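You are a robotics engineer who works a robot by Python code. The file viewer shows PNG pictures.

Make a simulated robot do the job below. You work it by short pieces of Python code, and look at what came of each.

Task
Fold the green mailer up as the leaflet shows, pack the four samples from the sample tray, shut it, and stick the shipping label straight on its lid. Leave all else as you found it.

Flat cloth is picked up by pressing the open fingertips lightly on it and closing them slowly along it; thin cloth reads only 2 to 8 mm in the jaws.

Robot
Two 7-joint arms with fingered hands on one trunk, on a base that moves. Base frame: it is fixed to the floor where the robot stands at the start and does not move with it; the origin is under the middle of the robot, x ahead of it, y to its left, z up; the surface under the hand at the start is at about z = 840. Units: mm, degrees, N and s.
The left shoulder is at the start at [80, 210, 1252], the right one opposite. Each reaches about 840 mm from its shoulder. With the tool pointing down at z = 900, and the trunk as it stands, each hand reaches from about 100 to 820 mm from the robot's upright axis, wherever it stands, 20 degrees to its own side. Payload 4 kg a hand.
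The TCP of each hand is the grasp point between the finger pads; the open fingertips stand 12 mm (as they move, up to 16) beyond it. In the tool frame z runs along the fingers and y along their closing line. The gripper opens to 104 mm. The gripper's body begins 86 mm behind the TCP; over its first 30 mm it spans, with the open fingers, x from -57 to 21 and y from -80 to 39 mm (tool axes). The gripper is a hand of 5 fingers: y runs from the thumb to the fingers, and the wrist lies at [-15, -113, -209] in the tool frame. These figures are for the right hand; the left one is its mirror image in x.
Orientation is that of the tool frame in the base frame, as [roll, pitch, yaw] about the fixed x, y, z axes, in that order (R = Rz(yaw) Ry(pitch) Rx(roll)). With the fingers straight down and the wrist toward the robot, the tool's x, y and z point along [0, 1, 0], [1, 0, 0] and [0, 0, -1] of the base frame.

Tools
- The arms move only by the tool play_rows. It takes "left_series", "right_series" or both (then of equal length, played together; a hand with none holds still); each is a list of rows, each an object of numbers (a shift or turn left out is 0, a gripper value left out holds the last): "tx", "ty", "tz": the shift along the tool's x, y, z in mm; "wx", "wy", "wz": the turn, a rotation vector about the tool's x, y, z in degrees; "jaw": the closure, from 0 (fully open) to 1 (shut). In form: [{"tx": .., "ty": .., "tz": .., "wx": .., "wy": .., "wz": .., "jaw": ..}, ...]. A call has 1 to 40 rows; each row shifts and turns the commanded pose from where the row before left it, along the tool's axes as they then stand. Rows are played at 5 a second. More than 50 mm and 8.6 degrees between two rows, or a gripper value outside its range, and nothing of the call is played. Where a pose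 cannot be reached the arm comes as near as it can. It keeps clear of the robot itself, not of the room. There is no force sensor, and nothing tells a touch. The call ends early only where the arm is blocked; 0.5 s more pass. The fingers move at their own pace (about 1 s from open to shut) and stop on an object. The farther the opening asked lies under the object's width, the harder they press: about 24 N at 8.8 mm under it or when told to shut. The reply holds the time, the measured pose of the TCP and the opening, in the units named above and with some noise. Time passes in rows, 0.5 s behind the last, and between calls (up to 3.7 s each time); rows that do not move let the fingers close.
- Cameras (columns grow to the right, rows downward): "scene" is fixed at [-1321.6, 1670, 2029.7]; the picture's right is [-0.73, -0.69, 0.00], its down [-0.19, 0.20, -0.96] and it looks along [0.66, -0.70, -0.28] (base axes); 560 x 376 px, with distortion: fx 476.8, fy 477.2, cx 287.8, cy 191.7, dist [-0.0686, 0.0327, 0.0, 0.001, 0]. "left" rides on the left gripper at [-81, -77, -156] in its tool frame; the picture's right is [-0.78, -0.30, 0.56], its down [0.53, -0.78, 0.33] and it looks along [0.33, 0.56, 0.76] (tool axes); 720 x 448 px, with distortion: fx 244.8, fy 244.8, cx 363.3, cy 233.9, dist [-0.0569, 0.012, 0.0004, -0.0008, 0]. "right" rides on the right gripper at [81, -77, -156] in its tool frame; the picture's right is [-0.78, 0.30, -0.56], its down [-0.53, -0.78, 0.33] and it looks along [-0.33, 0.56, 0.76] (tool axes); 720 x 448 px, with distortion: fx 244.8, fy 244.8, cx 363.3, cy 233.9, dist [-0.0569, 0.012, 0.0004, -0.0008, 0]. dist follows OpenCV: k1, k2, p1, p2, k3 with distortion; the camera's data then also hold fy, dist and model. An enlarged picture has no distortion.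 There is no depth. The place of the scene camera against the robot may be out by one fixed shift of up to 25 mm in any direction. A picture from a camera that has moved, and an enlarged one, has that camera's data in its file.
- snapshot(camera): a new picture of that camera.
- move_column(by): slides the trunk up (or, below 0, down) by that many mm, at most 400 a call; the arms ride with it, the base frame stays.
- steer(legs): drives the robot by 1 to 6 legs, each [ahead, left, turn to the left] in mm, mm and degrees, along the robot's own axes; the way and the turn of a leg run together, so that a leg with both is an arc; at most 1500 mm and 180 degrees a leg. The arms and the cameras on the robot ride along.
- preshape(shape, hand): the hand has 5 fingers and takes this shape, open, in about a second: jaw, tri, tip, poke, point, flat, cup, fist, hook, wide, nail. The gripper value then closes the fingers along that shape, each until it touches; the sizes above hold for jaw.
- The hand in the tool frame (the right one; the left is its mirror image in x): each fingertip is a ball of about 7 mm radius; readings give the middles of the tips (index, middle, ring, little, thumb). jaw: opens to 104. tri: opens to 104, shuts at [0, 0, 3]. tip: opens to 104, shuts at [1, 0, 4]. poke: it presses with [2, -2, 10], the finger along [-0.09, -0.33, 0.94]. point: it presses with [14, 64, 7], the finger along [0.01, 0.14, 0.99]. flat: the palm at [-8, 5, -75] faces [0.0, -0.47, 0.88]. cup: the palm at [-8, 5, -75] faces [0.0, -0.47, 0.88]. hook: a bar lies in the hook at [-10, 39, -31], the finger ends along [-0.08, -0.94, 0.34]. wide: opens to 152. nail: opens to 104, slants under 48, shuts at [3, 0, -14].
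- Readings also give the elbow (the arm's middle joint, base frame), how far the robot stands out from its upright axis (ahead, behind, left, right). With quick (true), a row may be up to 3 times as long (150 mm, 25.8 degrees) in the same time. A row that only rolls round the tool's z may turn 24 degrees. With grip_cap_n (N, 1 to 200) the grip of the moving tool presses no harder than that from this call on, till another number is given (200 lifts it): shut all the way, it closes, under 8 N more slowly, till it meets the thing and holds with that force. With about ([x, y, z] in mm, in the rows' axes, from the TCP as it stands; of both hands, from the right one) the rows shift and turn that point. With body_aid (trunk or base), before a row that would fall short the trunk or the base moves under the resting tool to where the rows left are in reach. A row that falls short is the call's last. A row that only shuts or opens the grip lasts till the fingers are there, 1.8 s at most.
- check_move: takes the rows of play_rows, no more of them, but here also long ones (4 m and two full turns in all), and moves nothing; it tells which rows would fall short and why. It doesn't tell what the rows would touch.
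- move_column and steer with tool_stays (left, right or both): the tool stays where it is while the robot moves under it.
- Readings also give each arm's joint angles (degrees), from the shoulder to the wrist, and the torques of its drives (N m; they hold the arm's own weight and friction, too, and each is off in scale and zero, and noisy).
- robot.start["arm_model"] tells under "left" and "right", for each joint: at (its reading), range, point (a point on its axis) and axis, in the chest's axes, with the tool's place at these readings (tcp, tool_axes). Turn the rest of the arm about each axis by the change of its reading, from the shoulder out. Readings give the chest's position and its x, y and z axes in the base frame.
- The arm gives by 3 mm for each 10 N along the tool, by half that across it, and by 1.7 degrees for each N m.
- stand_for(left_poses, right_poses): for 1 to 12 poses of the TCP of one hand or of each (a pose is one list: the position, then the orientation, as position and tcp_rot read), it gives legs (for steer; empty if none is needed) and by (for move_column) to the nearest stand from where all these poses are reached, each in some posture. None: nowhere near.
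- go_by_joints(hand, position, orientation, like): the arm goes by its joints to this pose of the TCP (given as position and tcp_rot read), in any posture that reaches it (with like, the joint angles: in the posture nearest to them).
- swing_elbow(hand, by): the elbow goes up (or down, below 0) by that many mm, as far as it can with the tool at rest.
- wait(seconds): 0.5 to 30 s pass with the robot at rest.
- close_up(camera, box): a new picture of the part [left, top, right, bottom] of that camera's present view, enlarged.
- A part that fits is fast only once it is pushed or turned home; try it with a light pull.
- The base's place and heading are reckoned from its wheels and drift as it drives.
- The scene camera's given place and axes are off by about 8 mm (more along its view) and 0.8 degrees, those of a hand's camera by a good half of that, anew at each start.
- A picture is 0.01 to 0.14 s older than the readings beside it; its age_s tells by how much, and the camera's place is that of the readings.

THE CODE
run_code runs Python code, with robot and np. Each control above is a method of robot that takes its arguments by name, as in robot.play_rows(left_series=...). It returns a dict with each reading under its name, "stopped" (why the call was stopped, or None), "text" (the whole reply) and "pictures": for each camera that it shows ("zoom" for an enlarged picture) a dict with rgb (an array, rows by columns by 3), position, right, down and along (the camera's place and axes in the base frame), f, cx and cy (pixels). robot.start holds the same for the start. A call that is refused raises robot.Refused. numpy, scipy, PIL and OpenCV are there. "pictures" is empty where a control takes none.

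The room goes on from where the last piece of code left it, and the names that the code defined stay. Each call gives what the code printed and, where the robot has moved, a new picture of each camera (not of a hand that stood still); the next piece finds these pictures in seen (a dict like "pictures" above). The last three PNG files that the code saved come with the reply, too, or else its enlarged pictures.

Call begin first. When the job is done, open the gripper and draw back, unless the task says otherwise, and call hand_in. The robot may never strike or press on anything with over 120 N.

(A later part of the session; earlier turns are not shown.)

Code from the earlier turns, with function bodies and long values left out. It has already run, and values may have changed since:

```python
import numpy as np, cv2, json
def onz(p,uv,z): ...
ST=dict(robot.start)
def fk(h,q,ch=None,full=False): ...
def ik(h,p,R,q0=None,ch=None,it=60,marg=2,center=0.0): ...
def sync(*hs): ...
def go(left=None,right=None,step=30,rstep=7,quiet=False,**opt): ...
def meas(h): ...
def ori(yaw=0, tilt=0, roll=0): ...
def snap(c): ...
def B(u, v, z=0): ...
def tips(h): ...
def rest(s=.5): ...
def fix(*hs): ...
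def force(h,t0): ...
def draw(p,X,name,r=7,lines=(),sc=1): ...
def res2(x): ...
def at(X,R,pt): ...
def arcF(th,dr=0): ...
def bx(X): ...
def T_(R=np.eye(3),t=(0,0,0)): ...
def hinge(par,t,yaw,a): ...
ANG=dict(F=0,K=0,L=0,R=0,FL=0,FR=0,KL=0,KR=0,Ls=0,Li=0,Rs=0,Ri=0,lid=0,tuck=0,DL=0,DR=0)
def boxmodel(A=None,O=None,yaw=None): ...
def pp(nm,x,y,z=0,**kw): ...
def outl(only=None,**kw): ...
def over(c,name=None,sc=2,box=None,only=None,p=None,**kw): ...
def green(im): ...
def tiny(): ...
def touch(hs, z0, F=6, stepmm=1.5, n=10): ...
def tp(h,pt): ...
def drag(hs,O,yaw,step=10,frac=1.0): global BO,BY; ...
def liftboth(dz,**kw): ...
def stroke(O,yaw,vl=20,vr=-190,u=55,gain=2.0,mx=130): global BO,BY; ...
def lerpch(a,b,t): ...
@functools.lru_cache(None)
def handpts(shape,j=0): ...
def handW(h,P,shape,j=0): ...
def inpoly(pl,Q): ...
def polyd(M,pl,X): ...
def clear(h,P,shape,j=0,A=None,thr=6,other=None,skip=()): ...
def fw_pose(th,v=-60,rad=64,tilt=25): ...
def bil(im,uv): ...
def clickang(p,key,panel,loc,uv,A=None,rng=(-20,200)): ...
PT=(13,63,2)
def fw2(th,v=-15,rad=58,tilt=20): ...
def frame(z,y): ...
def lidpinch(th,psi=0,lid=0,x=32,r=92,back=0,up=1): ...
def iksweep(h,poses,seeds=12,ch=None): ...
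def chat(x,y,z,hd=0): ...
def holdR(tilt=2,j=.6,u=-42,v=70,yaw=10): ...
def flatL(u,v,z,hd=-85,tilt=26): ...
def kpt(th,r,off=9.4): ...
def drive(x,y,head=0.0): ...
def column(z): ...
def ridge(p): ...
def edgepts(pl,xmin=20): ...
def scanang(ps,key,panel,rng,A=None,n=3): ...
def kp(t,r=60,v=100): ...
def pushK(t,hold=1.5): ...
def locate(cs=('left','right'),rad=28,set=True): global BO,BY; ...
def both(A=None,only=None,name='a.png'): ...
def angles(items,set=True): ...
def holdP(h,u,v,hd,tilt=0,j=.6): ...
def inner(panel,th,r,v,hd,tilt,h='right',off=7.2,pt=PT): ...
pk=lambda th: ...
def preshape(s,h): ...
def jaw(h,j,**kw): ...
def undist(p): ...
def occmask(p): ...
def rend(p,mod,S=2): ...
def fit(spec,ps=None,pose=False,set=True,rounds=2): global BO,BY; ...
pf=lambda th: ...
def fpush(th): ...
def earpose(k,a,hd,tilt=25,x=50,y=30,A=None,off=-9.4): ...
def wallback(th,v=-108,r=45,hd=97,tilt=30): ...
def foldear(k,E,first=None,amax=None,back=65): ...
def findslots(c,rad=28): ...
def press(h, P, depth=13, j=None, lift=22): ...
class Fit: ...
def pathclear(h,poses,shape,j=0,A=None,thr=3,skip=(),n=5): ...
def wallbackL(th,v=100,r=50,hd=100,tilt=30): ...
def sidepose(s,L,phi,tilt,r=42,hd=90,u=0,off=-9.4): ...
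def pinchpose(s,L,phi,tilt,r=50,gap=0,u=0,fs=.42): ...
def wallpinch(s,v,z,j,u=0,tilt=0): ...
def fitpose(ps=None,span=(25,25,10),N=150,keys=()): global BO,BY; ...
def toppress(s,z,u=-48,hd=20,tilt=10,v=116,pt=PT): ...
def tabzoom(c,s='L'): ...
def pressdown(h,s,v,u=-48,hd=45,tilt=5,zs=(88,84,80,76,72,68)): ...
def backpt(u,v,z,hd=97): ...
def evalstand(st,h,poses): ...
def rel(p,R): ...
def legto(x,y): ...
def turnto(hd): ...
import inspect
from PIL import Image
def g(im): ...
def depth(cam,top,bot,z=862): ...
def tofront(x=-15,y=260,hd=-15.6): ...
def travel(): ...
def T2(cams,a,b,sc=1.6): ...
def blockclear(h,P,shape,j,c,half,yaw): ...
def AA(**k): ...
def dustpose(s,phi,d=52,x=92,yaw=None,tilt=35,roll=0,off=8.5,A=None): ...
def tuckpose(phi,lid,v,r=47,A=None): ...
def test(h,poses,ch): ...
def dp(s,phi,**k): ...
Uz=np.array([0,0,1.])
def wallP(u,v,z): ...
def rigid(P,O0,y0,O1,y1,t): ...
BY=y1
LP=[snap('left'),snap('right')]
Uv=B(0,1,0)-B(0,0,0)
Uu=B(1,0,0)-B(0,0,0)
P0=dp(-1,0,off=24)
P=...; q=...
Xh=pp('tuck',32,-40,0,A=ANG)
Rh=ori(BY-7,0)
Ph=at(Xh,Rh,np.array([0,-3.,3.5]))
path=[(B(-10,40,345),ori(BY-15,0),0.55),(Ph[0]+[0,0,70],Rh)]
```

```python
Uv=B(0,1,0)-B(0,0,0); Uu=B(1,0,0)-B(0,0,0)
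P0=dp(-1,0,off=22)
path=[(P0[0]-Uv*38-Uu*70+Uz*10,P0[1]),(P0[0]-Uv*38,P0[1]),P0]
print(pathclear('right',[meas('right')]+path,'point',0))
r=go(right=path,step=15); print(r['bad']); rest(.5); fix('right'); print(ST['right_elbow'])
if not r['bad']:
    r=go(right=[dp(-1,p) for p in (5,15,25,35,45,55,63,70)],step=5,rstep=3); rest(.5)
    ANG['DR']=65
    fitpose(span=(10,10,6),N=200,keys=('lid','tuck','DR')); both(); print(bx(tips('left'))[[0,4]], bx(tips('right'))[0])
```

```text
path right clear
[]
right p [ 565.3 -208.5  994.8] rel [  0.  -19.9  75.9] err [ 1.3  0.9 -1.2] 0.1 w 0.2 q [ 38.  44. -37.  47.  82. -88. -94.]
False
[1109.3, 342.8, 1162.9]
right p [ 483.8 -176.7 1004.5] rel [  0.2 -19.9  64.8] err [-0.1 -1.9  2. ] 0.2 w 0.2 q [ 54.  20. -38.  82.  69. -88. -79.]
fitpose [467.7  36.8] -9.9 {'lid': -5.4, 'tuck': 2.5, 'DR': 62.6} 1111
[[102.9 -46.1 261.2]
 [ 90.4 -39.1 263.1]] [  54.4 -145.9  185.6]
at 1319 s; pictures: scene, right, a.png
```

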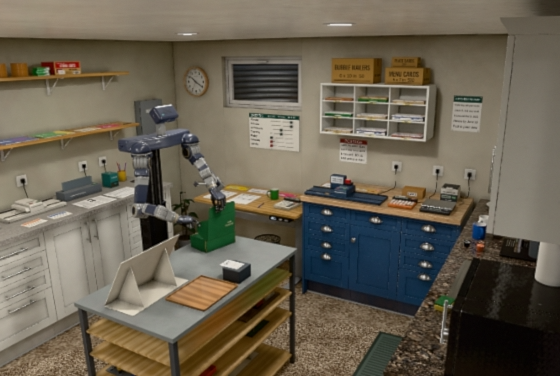

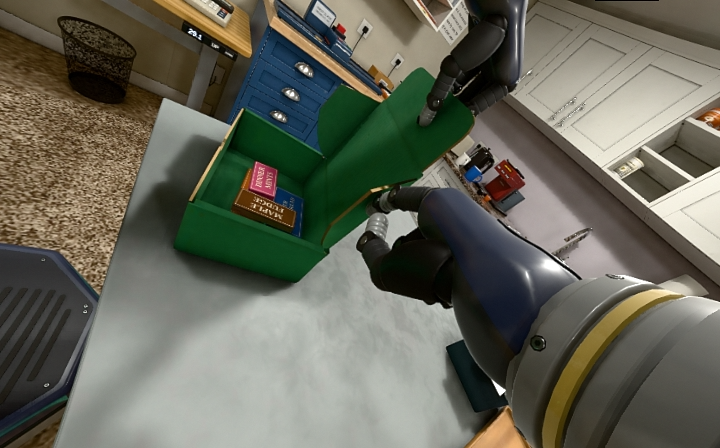

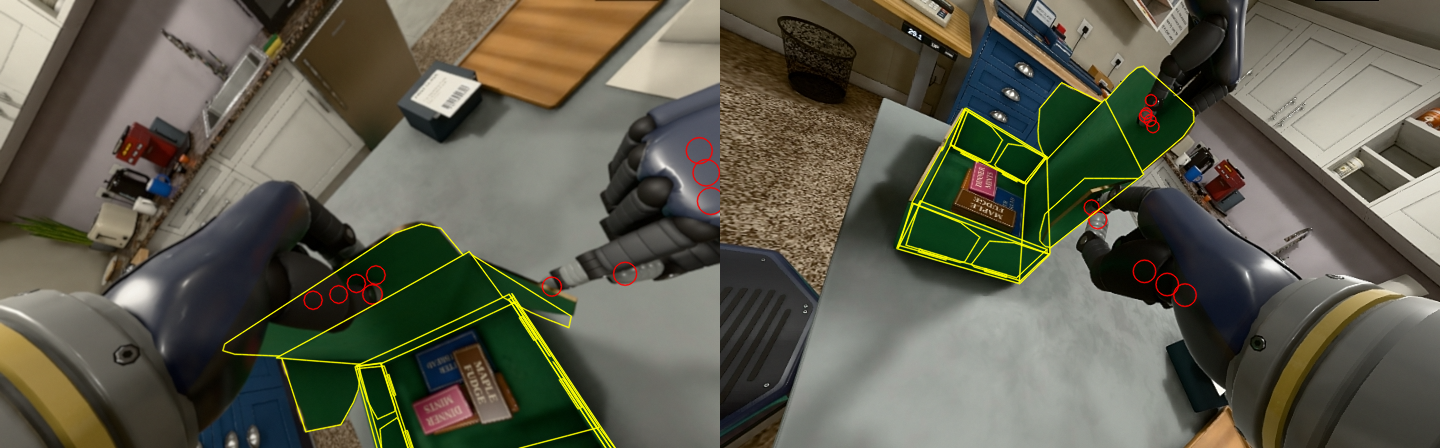

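```python
r=go(right=[dp(-1,p) for p in (68,78,88,98,108,116)],step=5,rstep=3); rest(.5)
ANG['DR']=113
fitpose(span=(10,10,6),N=200,keys=('lid','tuck','DR')); both(name='a.png')
r=go(right=[dp(-1,p) for p in (122,129,135,140)],step=5,rstep=3); rest(.8)
ANG['DR']=140
fitpose(span=(8,8,5),N=200,keys=('lid','tuck','DR')); both(name='b.png'); print(bx(tips('right'))[0])
```

```text
right p [ 448.2 -108.2 1004.6] rel [ -0.2 -19.8  38.7] err [-0.6  0.9  0.7] 0.3 w 96.2 q [ 60. -14. -41. 109.  42. -72. -68.]
fitpose [462.5  34.9] -7.6 {'lid': -7.2, 'tuck': 5.4, 'DR': 115.8} 1428
right p [ 459.1  -88.1 1004.3] rel [  0.  -20.   32.4] err [-0.7 -0.5  0.8] 0.0 w 0.0 q [ 58. -18. -45. 110.  35. -63. -61.]
fitpose [464.5  28.1] -4.1 {'lid': -6.1, 'tuck': 6.4, 'DR': 139.9} 1577
[ 41.3 -70.2 184.4]
at 1326 s; pictures: scene, right, a.png, b.png
```

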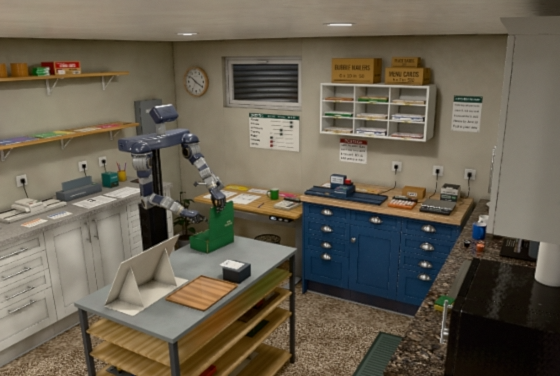

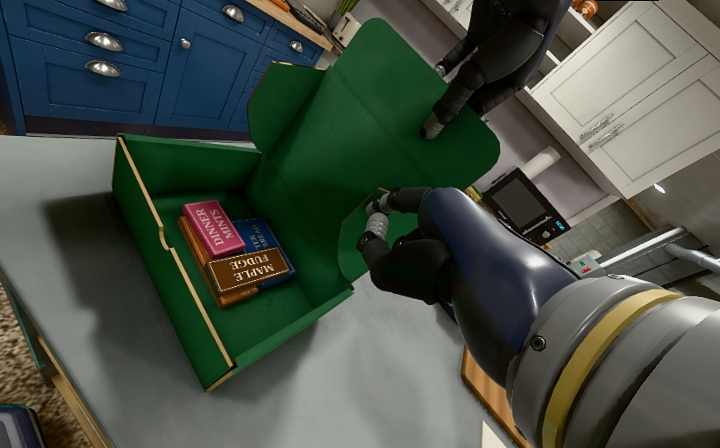

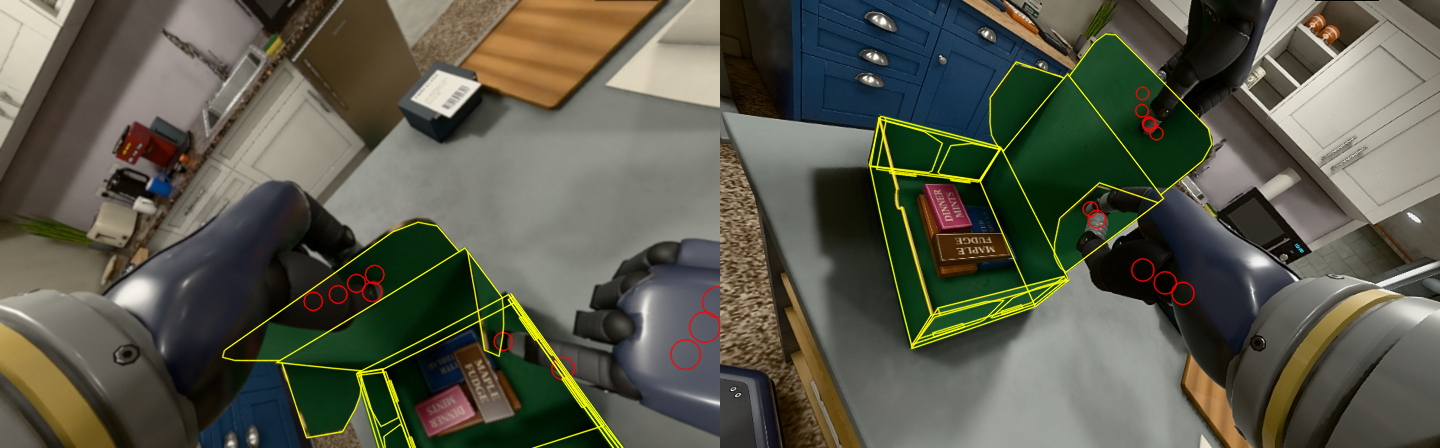

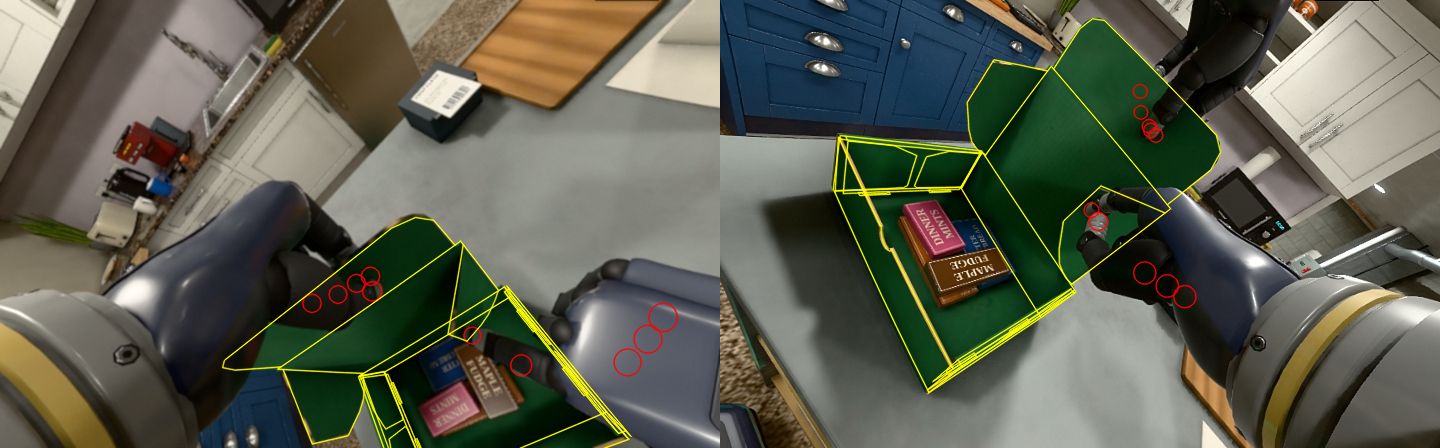

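```python
r=go(right=[dp(-1,p) for p in (128,112,96)]+[dp(-1,88,off=30)],step=6,rstep=3)
r=go(right=[(B(-40,-240,190),ori(BY+55,20))],step=15); rest(.6)
ANG['DR']=96
fitpose(span=(6,6,4),N=200,keys=('lid','tuck','DR','DL')); both()
def carry(P,panel,A0,A1):
    T0=boxmodel(A0)[panel][0]; T1=boxmodel(A1)[panel][0]; D=T1@np.linalg.inv(T0)
    return (D[:3,:3]@P[0]+D[:3,3], D[:3,:3]@P[1])
A0=dict(ANG); Pp0=meas('left')
seq=[(15,-6),(30,-10),(45,-16),(60,-22),(80,-29),(100,-35),(115,-39)]
q=np.array(ST['left_joint angles'],float)
for ph,l in seq:
    A=AA(tuck=ph,lid=l); P=carry(Pp0,'tuck',A0,A); q,e=ik('left',P[0],P[1],q0=q)
    print(ph,l,bx(P[0]),bx(P[0]+P[1]@np.array([15,-113,-209.])),np.round(q),round(e,1),clear('left',P,'jaw',0.97,A=A,thr=20,skip=('tuck',)))
```

```text
right p [ 470.  -174.2 1005.2] rel [ -0.  -20.   56.7] err [ 0.4 -0.9  0.7] 0.1 w 95.6 q [ 60.  12. -40.  91.  63. -86. -75.]
right p [ 408.2 -207.4 1030.5] rel [  0.  -19.9  51.3] err [0.6 1.1 0. ] 0.4 w 95.6 q [ 70.   2. -33. 104.  59. -99. -77.]
fitpose [470.3  25.3] -3.6 {'lid': -4.0, 'tuck': 6.1, 'DR': 96.7, 'DL': 92.3} 1133
15 -6 [ 93.7 -37.8 263.1] [-42.5  -9.9 456.4] [  3.  42. -54.  91.   3. -85.  45.] 0.0 
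30 -10 [ 97.3 -37.8 260.2] [-73.2  -9.9 424. ] [  7.  36. -60.  95. -11. -77.  49.] 0.2 
45 -16 [107.3 -37.8 254.4] [-86.8  -9.9 389.5] [ 10.  31. -64.  95. -23. -68.  54.] 0.1 
60 -22 [117.1 -37.8 246.3] [-95.6  -9.9 349.4] [ 12.  26. -68.  92. -38. -59.  61.] 0.1 
80 -29 [127.3 -37.8 233. ] [-103.2   -9.9  285.5] [ 15.  21. -72.  83. -65. -50.  81.] 0.1 
100 -35 [135.4 -37.8 217.5] [-101.    -9.9  212.7] [ 13.  22. -75.  69. -91. -56. 109.] 0.0 
115 -39 [140.9 -37.8 204.9] [-90.2  -9.9 155.1] [   4.   26.  -76.   53. -100.  -69.  125.] 0.0
at 1333 s; pictures: scene, right, a.png
```

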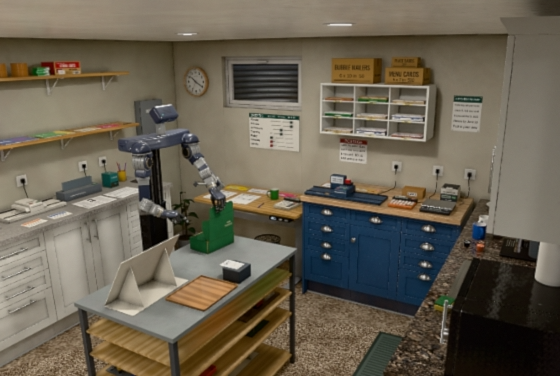

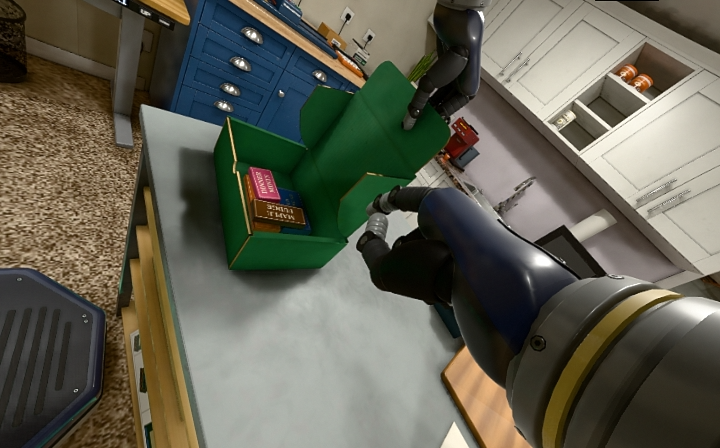

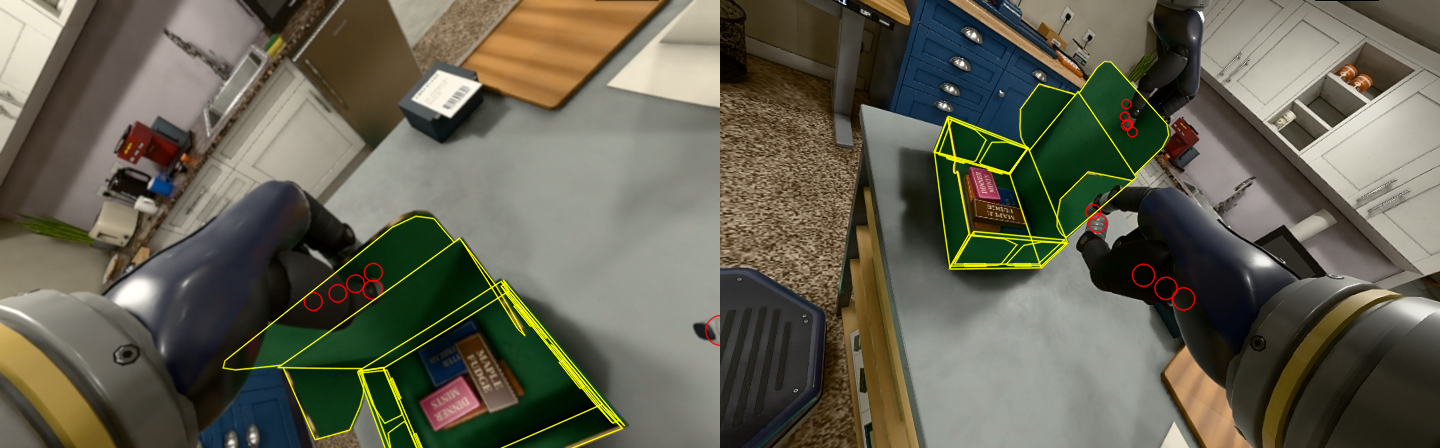

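```python
r=go(right=[(B(-60,-270,200),ori(BY+45,20))],step=15)
def tk(ph,l): return carry(Pp0,'tuck',A0,AA(tuck=ph,lid=l))
sync()
r=go(left=[tk(*a) for a in [(12,-5),(20,-7),(30,-10),(45,-16),(60,-22)]],step=5,rstep=2); rest(.6)
ANG['tuck']=58; ANG['lid']=-22
fitpose(span=(10,10,5),N=250,keys=('lid','tuck')); both(); print(bx(tips('left')))
```

```text
right p [ 393.9 -240.2 1040.6] rel [ -0.3 -20.   41.6] err [0.5 0.2 0.1] 0.3 w 95.6 q [  74.   -2.  -28.  109.   58. -100.  -76.]
left p [ 582.7  -20.  1094.4] rel [  5.6 -36.3 -12.4] err [-2.2 -0.2  7.6] 0.4 w 0.1 q [ 12.  27. -68.  92. -38. -60.  61.]
fitpose [478.9  24.1] -3.0 {'lid': -18.1, 'tuck': 44.7} 1400
[[112.9 -48.6 252. ]
 [113.1 -27.3 254.5]
 [112.3 -12.5 257.5]
 [106.6   1.4 269.1]
 [102.1 -38.6 248.3]]
at 1339 s; pictures: scene, right, left, a.png
```

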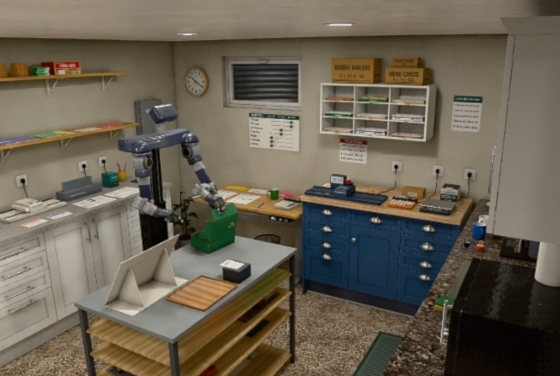

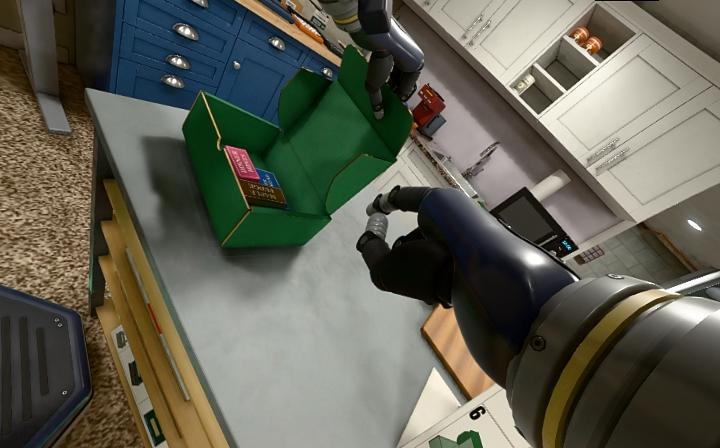

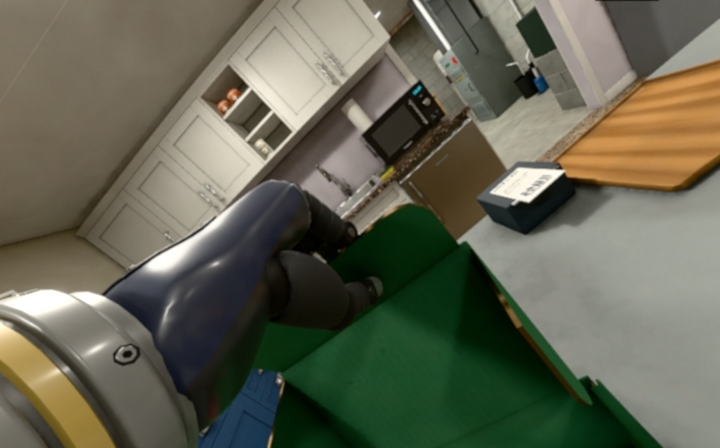

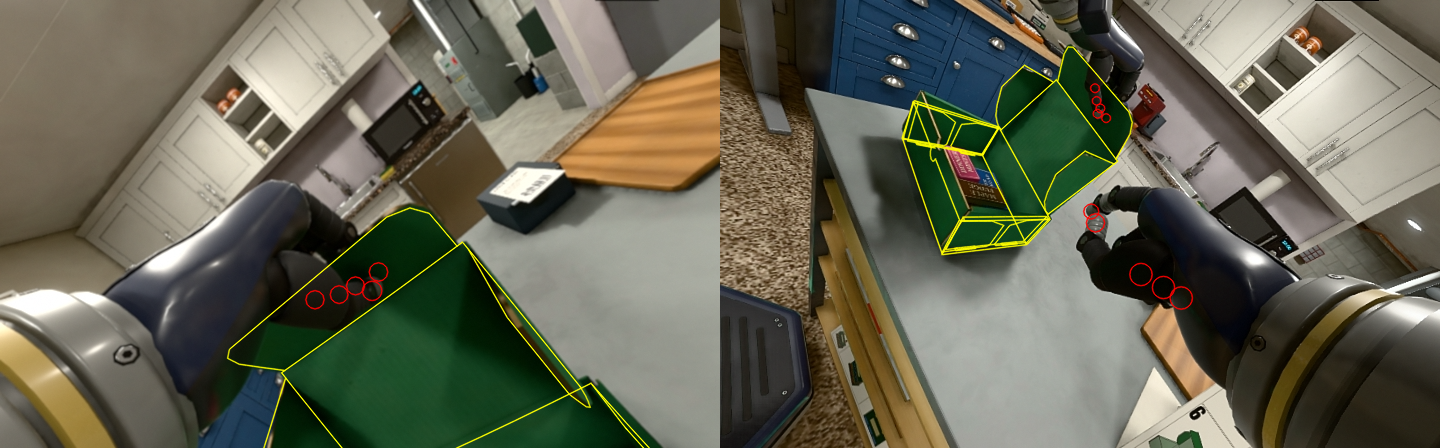

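```python
r=go(left=[tk(*a) for a in [(50,-16),(40,-11),(28,-7),(15,-4)]],step=4,rstep=2); rest(.6)
jaw('left',0.6); rest(.6)
ANG['tuck']=12; ANG['lid']=-5
fitpose(span=(14,10,5),N=250,keys=('lid','tuck')); both(); print(bx(tips('left')))
```

```text
left p [ 553.4  -19.1 1102.9] rel [  1.4  -9.2 -10.6] err [-1.8 -1.1  0.3] 0.1 w 0.1 q [  3.  39. -54.  94.  -1. -84.  45.]
fitpose [470.3  23.1] -4.0 {'lid': -3.9, 'tuck': 19.6} 1104
[[111.7 -46.5 263.5]
 [114.3 -27.9 263.3]
 [116.3 -13.1 267.1]
 [117.2   2.  280.3]
 [ 58.2 -32.5 255.4]]
at 1345 s; pictures: scene, left, a.png
```

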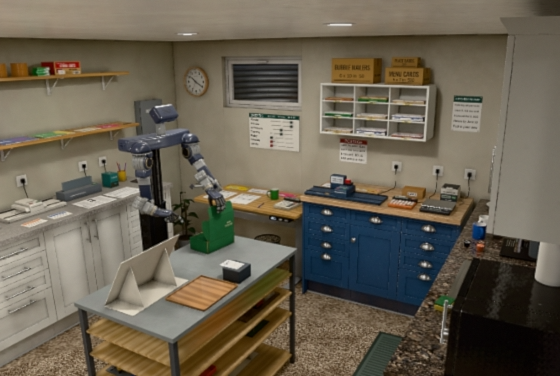

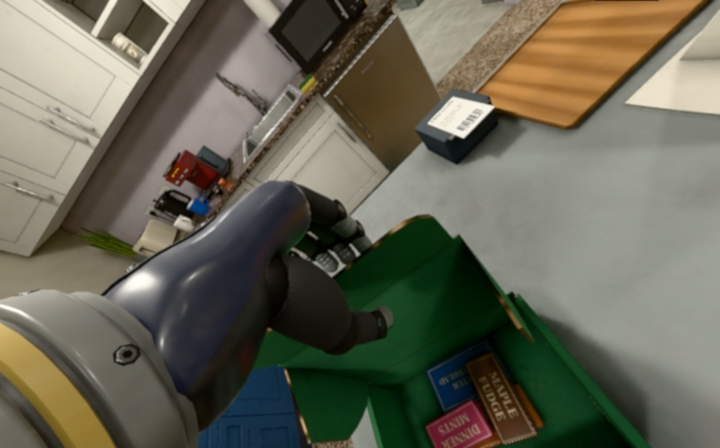

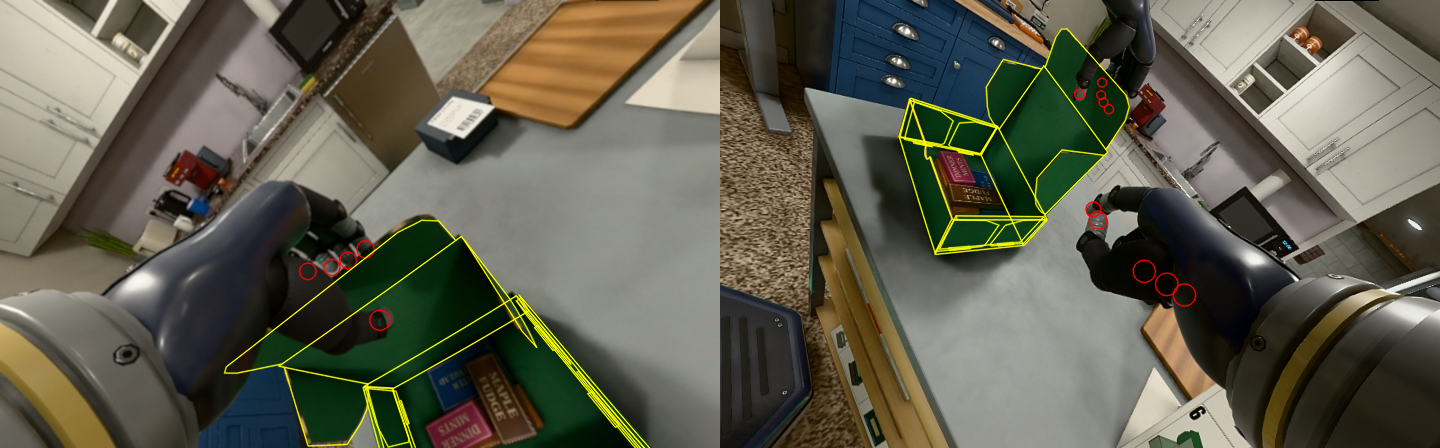

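```python
def Rtool(ax,deg):
    from scipy.spatial.transform import Rotation as Ro
    return Ro.from_rotvec(np.radians(deg)*np.eye(3)[ax]).as_matrix()
def tuckP(ph,l,v=5,r=50):
    A=AA(tuck=ph,lid=l); X=pp('tuck',r,v,0,A=A); R=ori(BY,ph+l+A['K']-90)@Rtool(2,6)
    return at(X,R,np.array([0,-2.5,3.5])),A
print(ori(0,0)@Rtool(2,6), ori(-6,0))
Rw=ori(BY+65,35); HW=at(B(-50,-116.5,82+7),Rw,np.array(PT))
print(test('right',[HW],None), clear('right',HW,'point',0,thr=10))
q=np.array(ST['left_joint angles'],float)
for ph,l in [(19.6,-3.9),(35,-8),(50,-13),(65,-19),(80,-25),(100,-32),(115,-37)]:
    P,A=tuckP(ph,l); q,e=ik('left',P[0],P[1],q0=q)
    print(ph,l,bx(P[0]),bx(P[0]+P[1]@np.array([15,-113,-209.])),np.round(q),round(e,1),clear('left',P,'jaw',0.97,A=A,thr=20,skip=('tuck',),other=('right',HW,'point',0)))
```

```text
[[ 0.1  1.   0. ]
 [ 1.  -0.1  0. ]
 [ 0.   0.  -1. ]] [[ 0.1  1.   0. ]
 [ 1.  -0.1  0. ]
 [ 0.   0.  -1. ]]
[(array([  70.,   -2.,  -34.,   71.,   69.,  -92., -113.]), 0.1)] FR:index3:5 R:index3:2 Rs:index3:-1 Ri:index3:1
19.6 -3.9 [ 80.5   4.7 281.2] [-79.1  31.5 455.8] [ 12.  34. -56. 103.  -5. -82.  40.] 0.0 
35 -8 [ 81.    4.7 276.7] [-109.7   31.5  416.7] [ 18.  24. -63. 106. -21. -70.  43.] 0.0 
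50 -13 [ 85.5   4.7 269.7] [-126.7   31.5  374.4] [ 24.  15. -69. 104. -38. -56.  48.] 0.0 
65 -19 [ 93.7   4.7 259.9] [-132.2   31.5  330.2] [ 29.   7. -70.  99. -57. -42.  58.] 0.0 
80 -25 [102.2   4.7 247.7] [-131.9   31.5  281.7] [ 32.   2. -70.  92. -86. -33.  82.] 0.1 
100 -32 [111.5   4.7 228.5] [-124.2   31.5  208.9] [  31.    6.  -73.   76. -119.  -43.  119.] 0.2 
115 -37 [118.7   4.7 212.2] [-110.    31.5  152. ] [  19.   15.  -73.   60. -121.  -63.  131.] 0.0
at 1345 s; pictures: none, as the robot has not moved
```

```python
r=go(right=[(HW[0]+[0,-30,50],Rw),(HW[0]+[0,0,12],Rw)],step=15); rest(.5); fix('right')
t0=np.array(ST['right_joint torques'])
r=go(right=[(HW[0]+[0,0,-7],Rw)],step=3); rest(.5); print('hold',bx(tips('right'))[0],force('right',t0))
P,A=tuckP(19.6,-3.9)
r=go(left=[(P[0]-P[1][:,2]*3,P[1])],step=8,rstep=3); rest(.5); fix('left'); r=go(left=[P]); 
jaw('left',1.0,grip_cap_n=20); rest(.6); print(bx(tips('left')))
r=go(left=[tuckP(*a)[0] for a in [(27,-6),(35,-8),(50,-13),(65,-19)]],step=5,rstep=2); rest(.6)
ANG['tuck']=62; ANG['lid']=-18
fitpose(span=(8,8,4),N=250,keys=('lid','tuck')); both(); print(bx(tips('left')),force('right',t0))
```

```text
right p [ 398.7 -141.3  907.9] rel [  0.2 -35.3  60.9] err [0.7 0.7 0.9] 0.4 w 95.6 q [  67.   -3.  -31.   74.   69.  -93. -111.]
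right p [ 396.8 -143.4  887.9] rel [  0.1 -34.9  60.9] err [-1.2 -1.4 -0.1] 0.1 w 0.2 q [  67.   -1.  -31.   69.   69.  -91. -114.]
hold [ -50.9 -117.    85.6] [ 0.6  1.1 -3.6]
left p [ 549.1   20.4 1125.2] rel [  1.7 -14.6 -10.2] err [-1.1 -1.9  0.6] 0.2 w 40.5 q [ 12.  34. -57. 104.  -5. -83.  41.]
left p [ 549.8   22.5 1121.6] rel [  1.7 -14.5 -10.2] err [-1.   0.3 -0.1] 0.1 w 40.5 q [ 12.  34. -57. 103.  -5. -82.  41.]
[[ 84.7  -2.1 278.4]
 [ 85.5  14.6 279.1]
 [ 84.6  31.6 280.7]
 [ 82.5  45.8 293.8]
 [ 72.4   4.3 275.8]]
left p [ 561.9   20.8 1106.5] rel [  6.2 -44.6 -13. ] err [-2.2 -0.5  6.1] 0.4 w 0.0 q [ 29.   7. -70. 100. -56. -42.  57.]
fitpose [472.1  25.7] -4.5 {'lid': -17.3, 'tuck': 58.0} 1723
Traceback (most recent call last):
  File "code166", line 9, in <module>
    fitpose(span=(8,8,4),N=250,keys=('lid','tuck')); both(); print(bx(tips('left')),force('right',t0))
                                                     ~~~~^^
  File "code57", line 17, in both
    def both(A=None,only=None,name='a.png'): Image.fromarray(np.hstack([over(c,None,A=A,sc=1,only=only) for c in('left','right')])).save(name)
                                                                        ~~~~^^^^^^^^^^^^^^^^^^^^^^^^^^^
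  File "code29", line 34, in over
    p=p or (snap(c) if box is None else zoom(c,box));return draw(p,np.vstack([tips('left'),tips('right')]),name,lines=outl(only,**kw),sc=sc)
                                                            ~~~~^^^^^^^^^^^^^^^^^^^^^^^^^^^^^^^^^^^^^^^^^^^^^^^^^^^^^^^^^^^^^^^^^^^^^^^^^^^^
  File "code24", line 10, in draw
    cv2.circle(im,(int(uv[0]*8),int(uv[1]*8)),max(8,int(8*r*sc*p['f']/d)),(255,0,0),1,cv2.LINE_AA,3)
    ~~~~~~~~~~^^^^^^^^^^^^^^^^^^^^^^^^^^^^^^^^^^^^^^^^^^^^^^^^^^^^^^^^^^^^^^^^^^^^^^^^^^^^^^^^^^^^^^
cv2.error: OpenCV(4.12.0) :-1: error: (-5:Bad argument) in function 'circle'
> Overload resolution failed:
>  - Can't parse 'center'. Sequence item with index 0 has a wrong type
>  - Can't parse 'center'. Sequence item with index 0 has a wrong type
at 1363 s; pictures: scene, right, left
```

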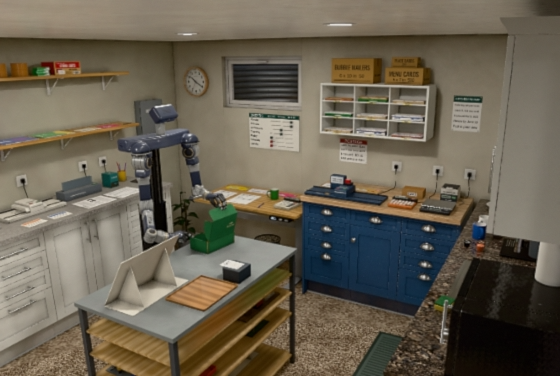

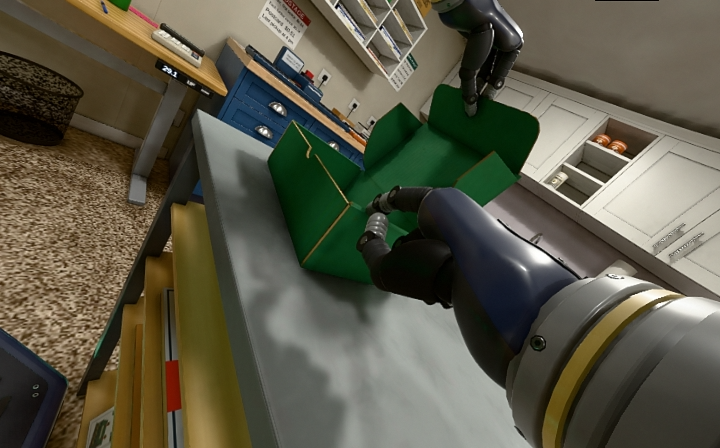

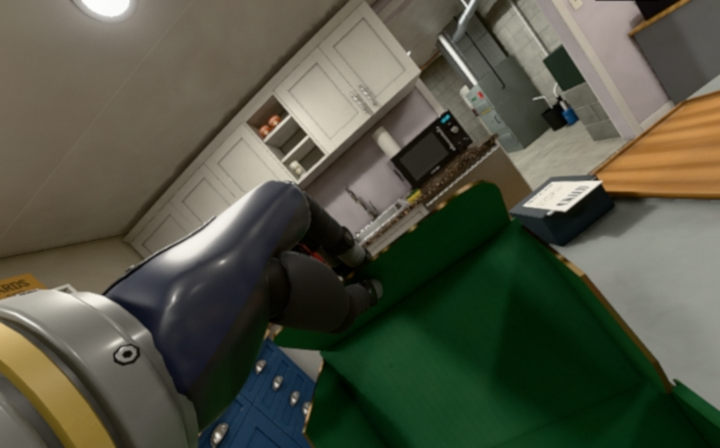

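```python
_draw=draw
def draw(p,X,*a,**k):
    X=np.array(X); d=X-np.array(p['position']); dz=d@np.array(p['along'])
    ok=(dz>20)&(np.linalg.norm(d,axis=1)<2.3*dz)
    return _draw(p,X[ok] if ok.any() else np.array([np.array(p['position'])+5000*np.array(p['along'])]),*a,**k)
r=go(right=[(HW[0]+[0,0,-11],Rw)],step=2); rest(.5); print('hold',bx(tips('right'))[0],force('right',t0))
r=go(left=[tuckP(*a)[0] for a in [(80,-25),(100,-32)]],step=5,rstep=2); rest(.6)
ANG['tuck']=95; ANG['lid']=-31
fitpose(span=(5,5,3),N=250,keys=('lid','tuck')); both(); print(bx(tips('left')),force('right',t0))
```

```text
right p [ 396.6 -143.   888.2] rel [  0.2 -35.5  60.7] err [-1.4 -1.   4.2] 0.6 w 0.2 q [  67.   -1.  -31.   68.   70.  -91. -114.]
hold [ -52.7 -121.8   86.5] [ 0.5  0.4 -8.4]
left p [ 581.1   21.  1072.4] rel [ 14.8 -66.3 -20.7] err [-2.6 -0.7  3.4] 0.6 w 0.0 q [  35.    7.  -77.   77. -118.  -43.  118.]
fitpose [473.8  26.3] -4.5 {'lid': -31.9, 'tuck': 97.6} 1735
[[112.8  -3.8 232.3]
 [111.3  12.9 235.1]
 [109.2  32.  235.4]
 [ 99.1  44.9 240.5]
 [106.8   3.7 221.5]] [ 0.2  1.2 -9.8]
at 1368 s; pictures: scene, left, a.png
```

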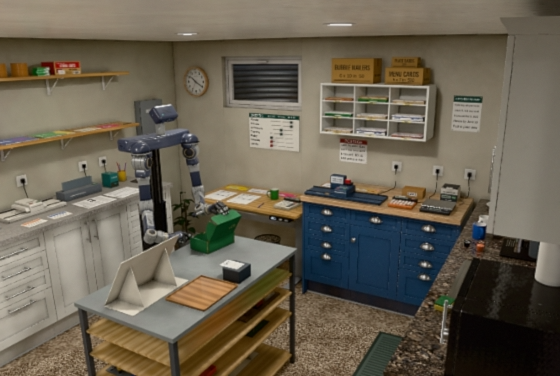

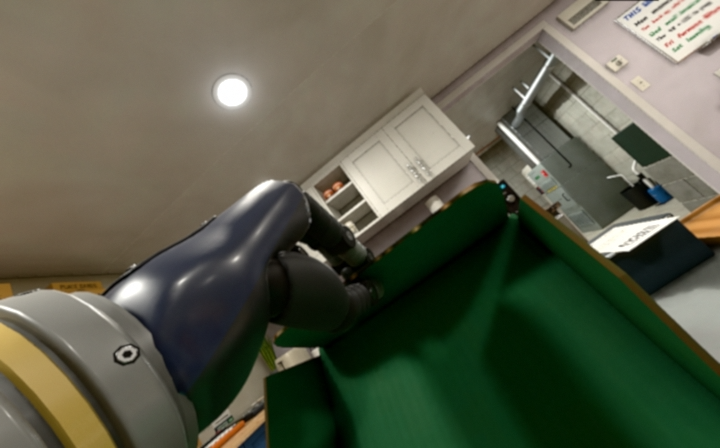

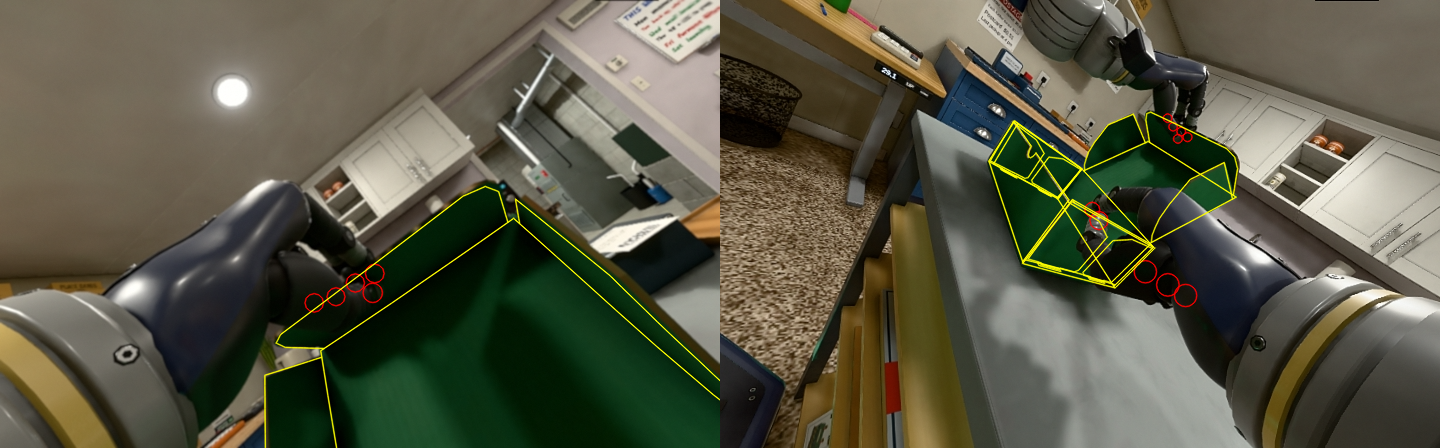

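```python
r=go(left=[tuckP(*a)[0] for a in [(109,-35),(117,-38)]],step=4,rstep=2); rest(.6)
ANG['tuck']=115; ANG['lid']=-38
fitpose(span=(4,4,2),N=200,keys=('lid','tuck')); both(name='a.png'); print(bx(tips('left')),force('right',t0))
r=go(left=[tuckP(*a)[0] for a in [(105,-30),(92,-20),(80,-8),(76,3)]],step=5,rstep=2); rest(.5)
jaw('left',0.65); rest(.6)
ANG['tuck']=75; ANG['lid']=0
fitpose(span=(4,4,2),N=200,keys=('lid','tuck')); both(name='b.png'); print(bx(tips('left')))
```

```text
left p [ 592.5   20.1 1053.2] rel [ 27.6 -76.5 -32.9] err [-1.8 -1.5  3.1] 0.5 w 0.0 q [  19.   18.  -76.   58. -120.  -65.  132.]
fitpose [471.8  25.7] -3.8 {'lid': -38.3, 'tuck': 113.6} 1747
[[125.1   0.6 215.1]
 [124.8  13.3 215.2]
 [122.2  31.3 216.4]
 [111.5  44.3 219.5]
 [122.    2.9 204.5]] [ 1.3  1.9 -9.9]
left p [ 493.7   29.3 1085. ] rel [ 24.9 -76.4 -29.5] err [-0.2  0.4  1.5] 0.2 w 0.0 q [  67.   16. -132.   81. -114.  -71.  118.]
fitpose [472.1  27.5] -3.6 {'lid': -4.5, 'tuck': 77.1} 1650
[[ 30.9  -4.5 265.9]
 [ 29.9  11.1 269.7]
 [ 27.7  27.  271.1]
 [ 17.5  41.9 277.8]
 [ 19.8   5.8 217.4]]
at 1379 s; pictures: scene, right, left, a.png, b.png
```

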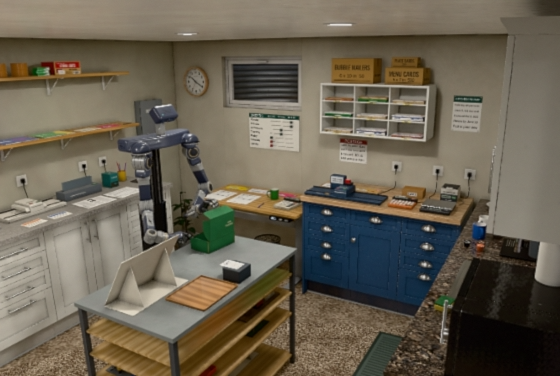

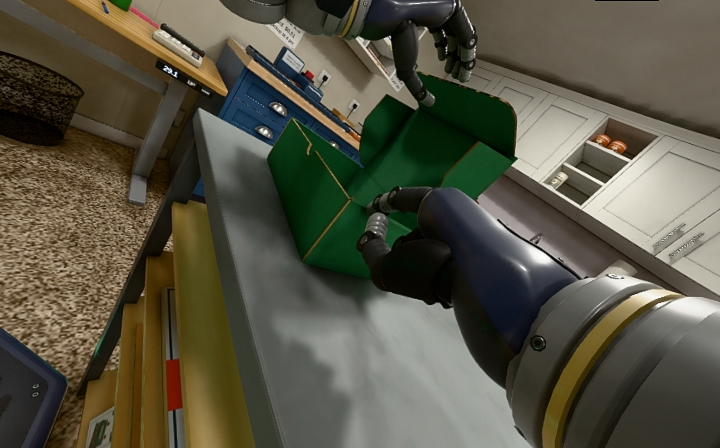

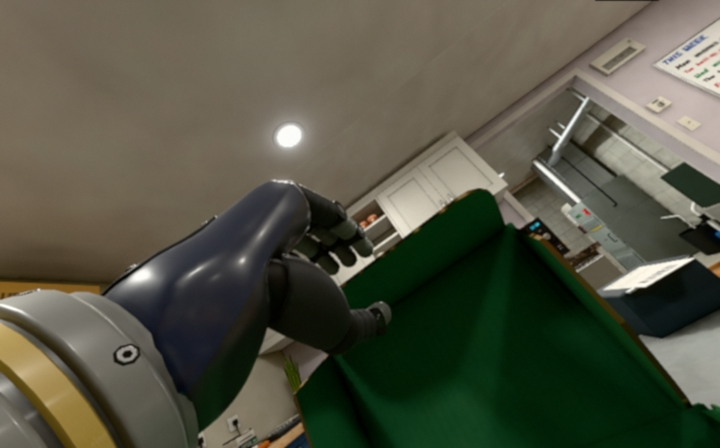

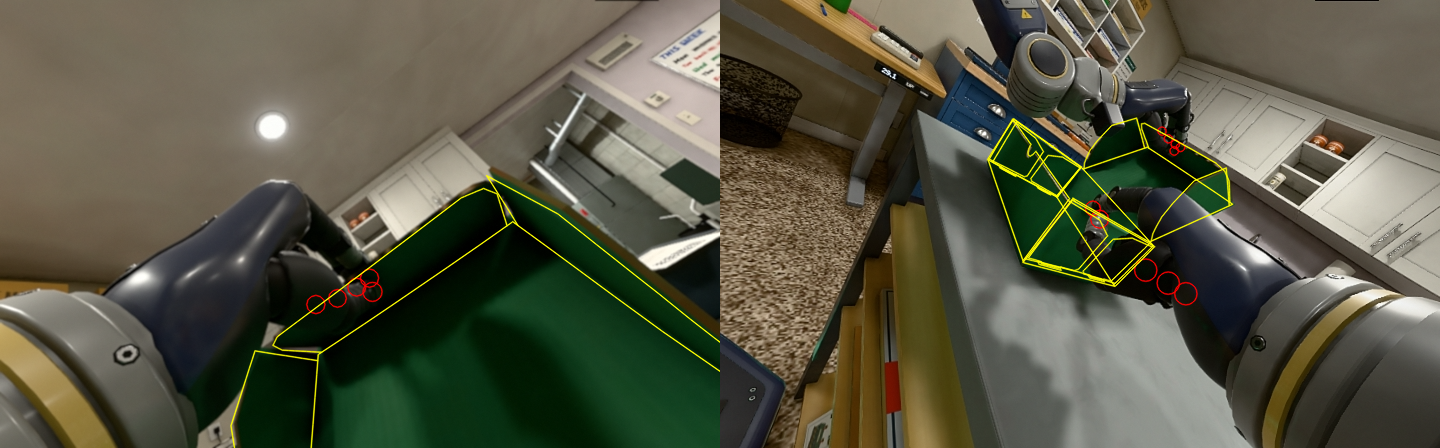

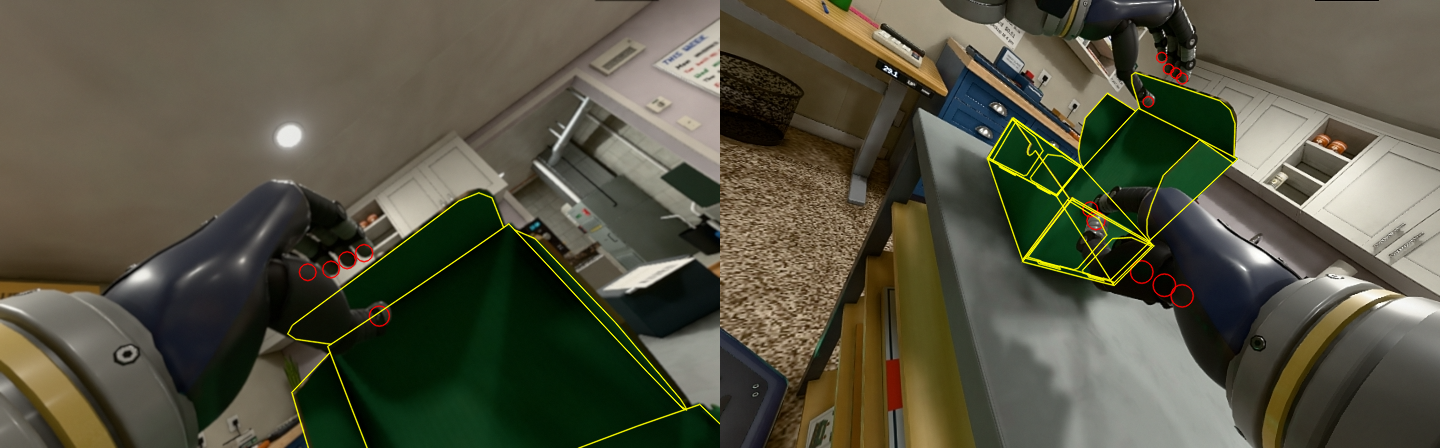

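```python
P=meas('left'); print(ST['left_elbow'])
r=go(left=[(P[0]-P[1][:,2]*50,P[1])],step=10)
r=go(left=[(B(-30,20,310),ori(BY-6,45)),(B(20,20,320),ori(BY,10),0.45)],step=15,rstep=4); rest(.5)
Pm=meas('left'); TL=(tips('left')-Pm[0])@Pm[1]; print(TL)
r=go(right=[(HW[0]+[0,0,10],Rw)],step=4); rest(.5); fix('right')
fitpose(span=(4,4,2),N=200,keys=('lid','tuck','DL','DR')); fitpose(span=(2,2,1),N=200,keys=('F','K','lid')); both()
```

```text
[1359.9, -267.3, 1108.7]
left p [ 445.1   33.1 1095.9] rel [ 25.1 -76.2 -29.8] err [-0.2  0.9  1. ] 0.0 w 37.1 q [  62.   23. -143.   87. -105.  -83.  110.]
left p [ 493.4   46.2 1160.2] rel [ 0.2 -9.5 -3.6] err [ 0.1 -0.  -0.3] 0.5 w 56.0 q [   8.   35.  -53.  115.   -5. -103.   44.]
[[ -6.2  36.3   3.5]
 [ 10.7  35.7   3.8]
 [ 27.7  36.1  -0.7]
 [ 42.3  37.7 -12.3]
 [  0.7 -35.6   2.8]]
right p [ 397.  -142.4  904.9] rel [  0.  -34.6  60.9] err [-1.1 -0.4 -0.1] 0.4 w 0.2 q [  67.   -3.  -30.   74.   68.  -93. -111.]
fitpose [474.6  30.1] -3.6 {'lid': -3.5, 'tuck': 76.0, 'DL': 95.0, 'DR': 96.7} 1079
fitpose [472.2  29.8] -3.6 {'F': 90.4, 'K': 86.4, 'lid': -0.8} 1104
at 1388 s; pictures: scene, right, left, a.png
```

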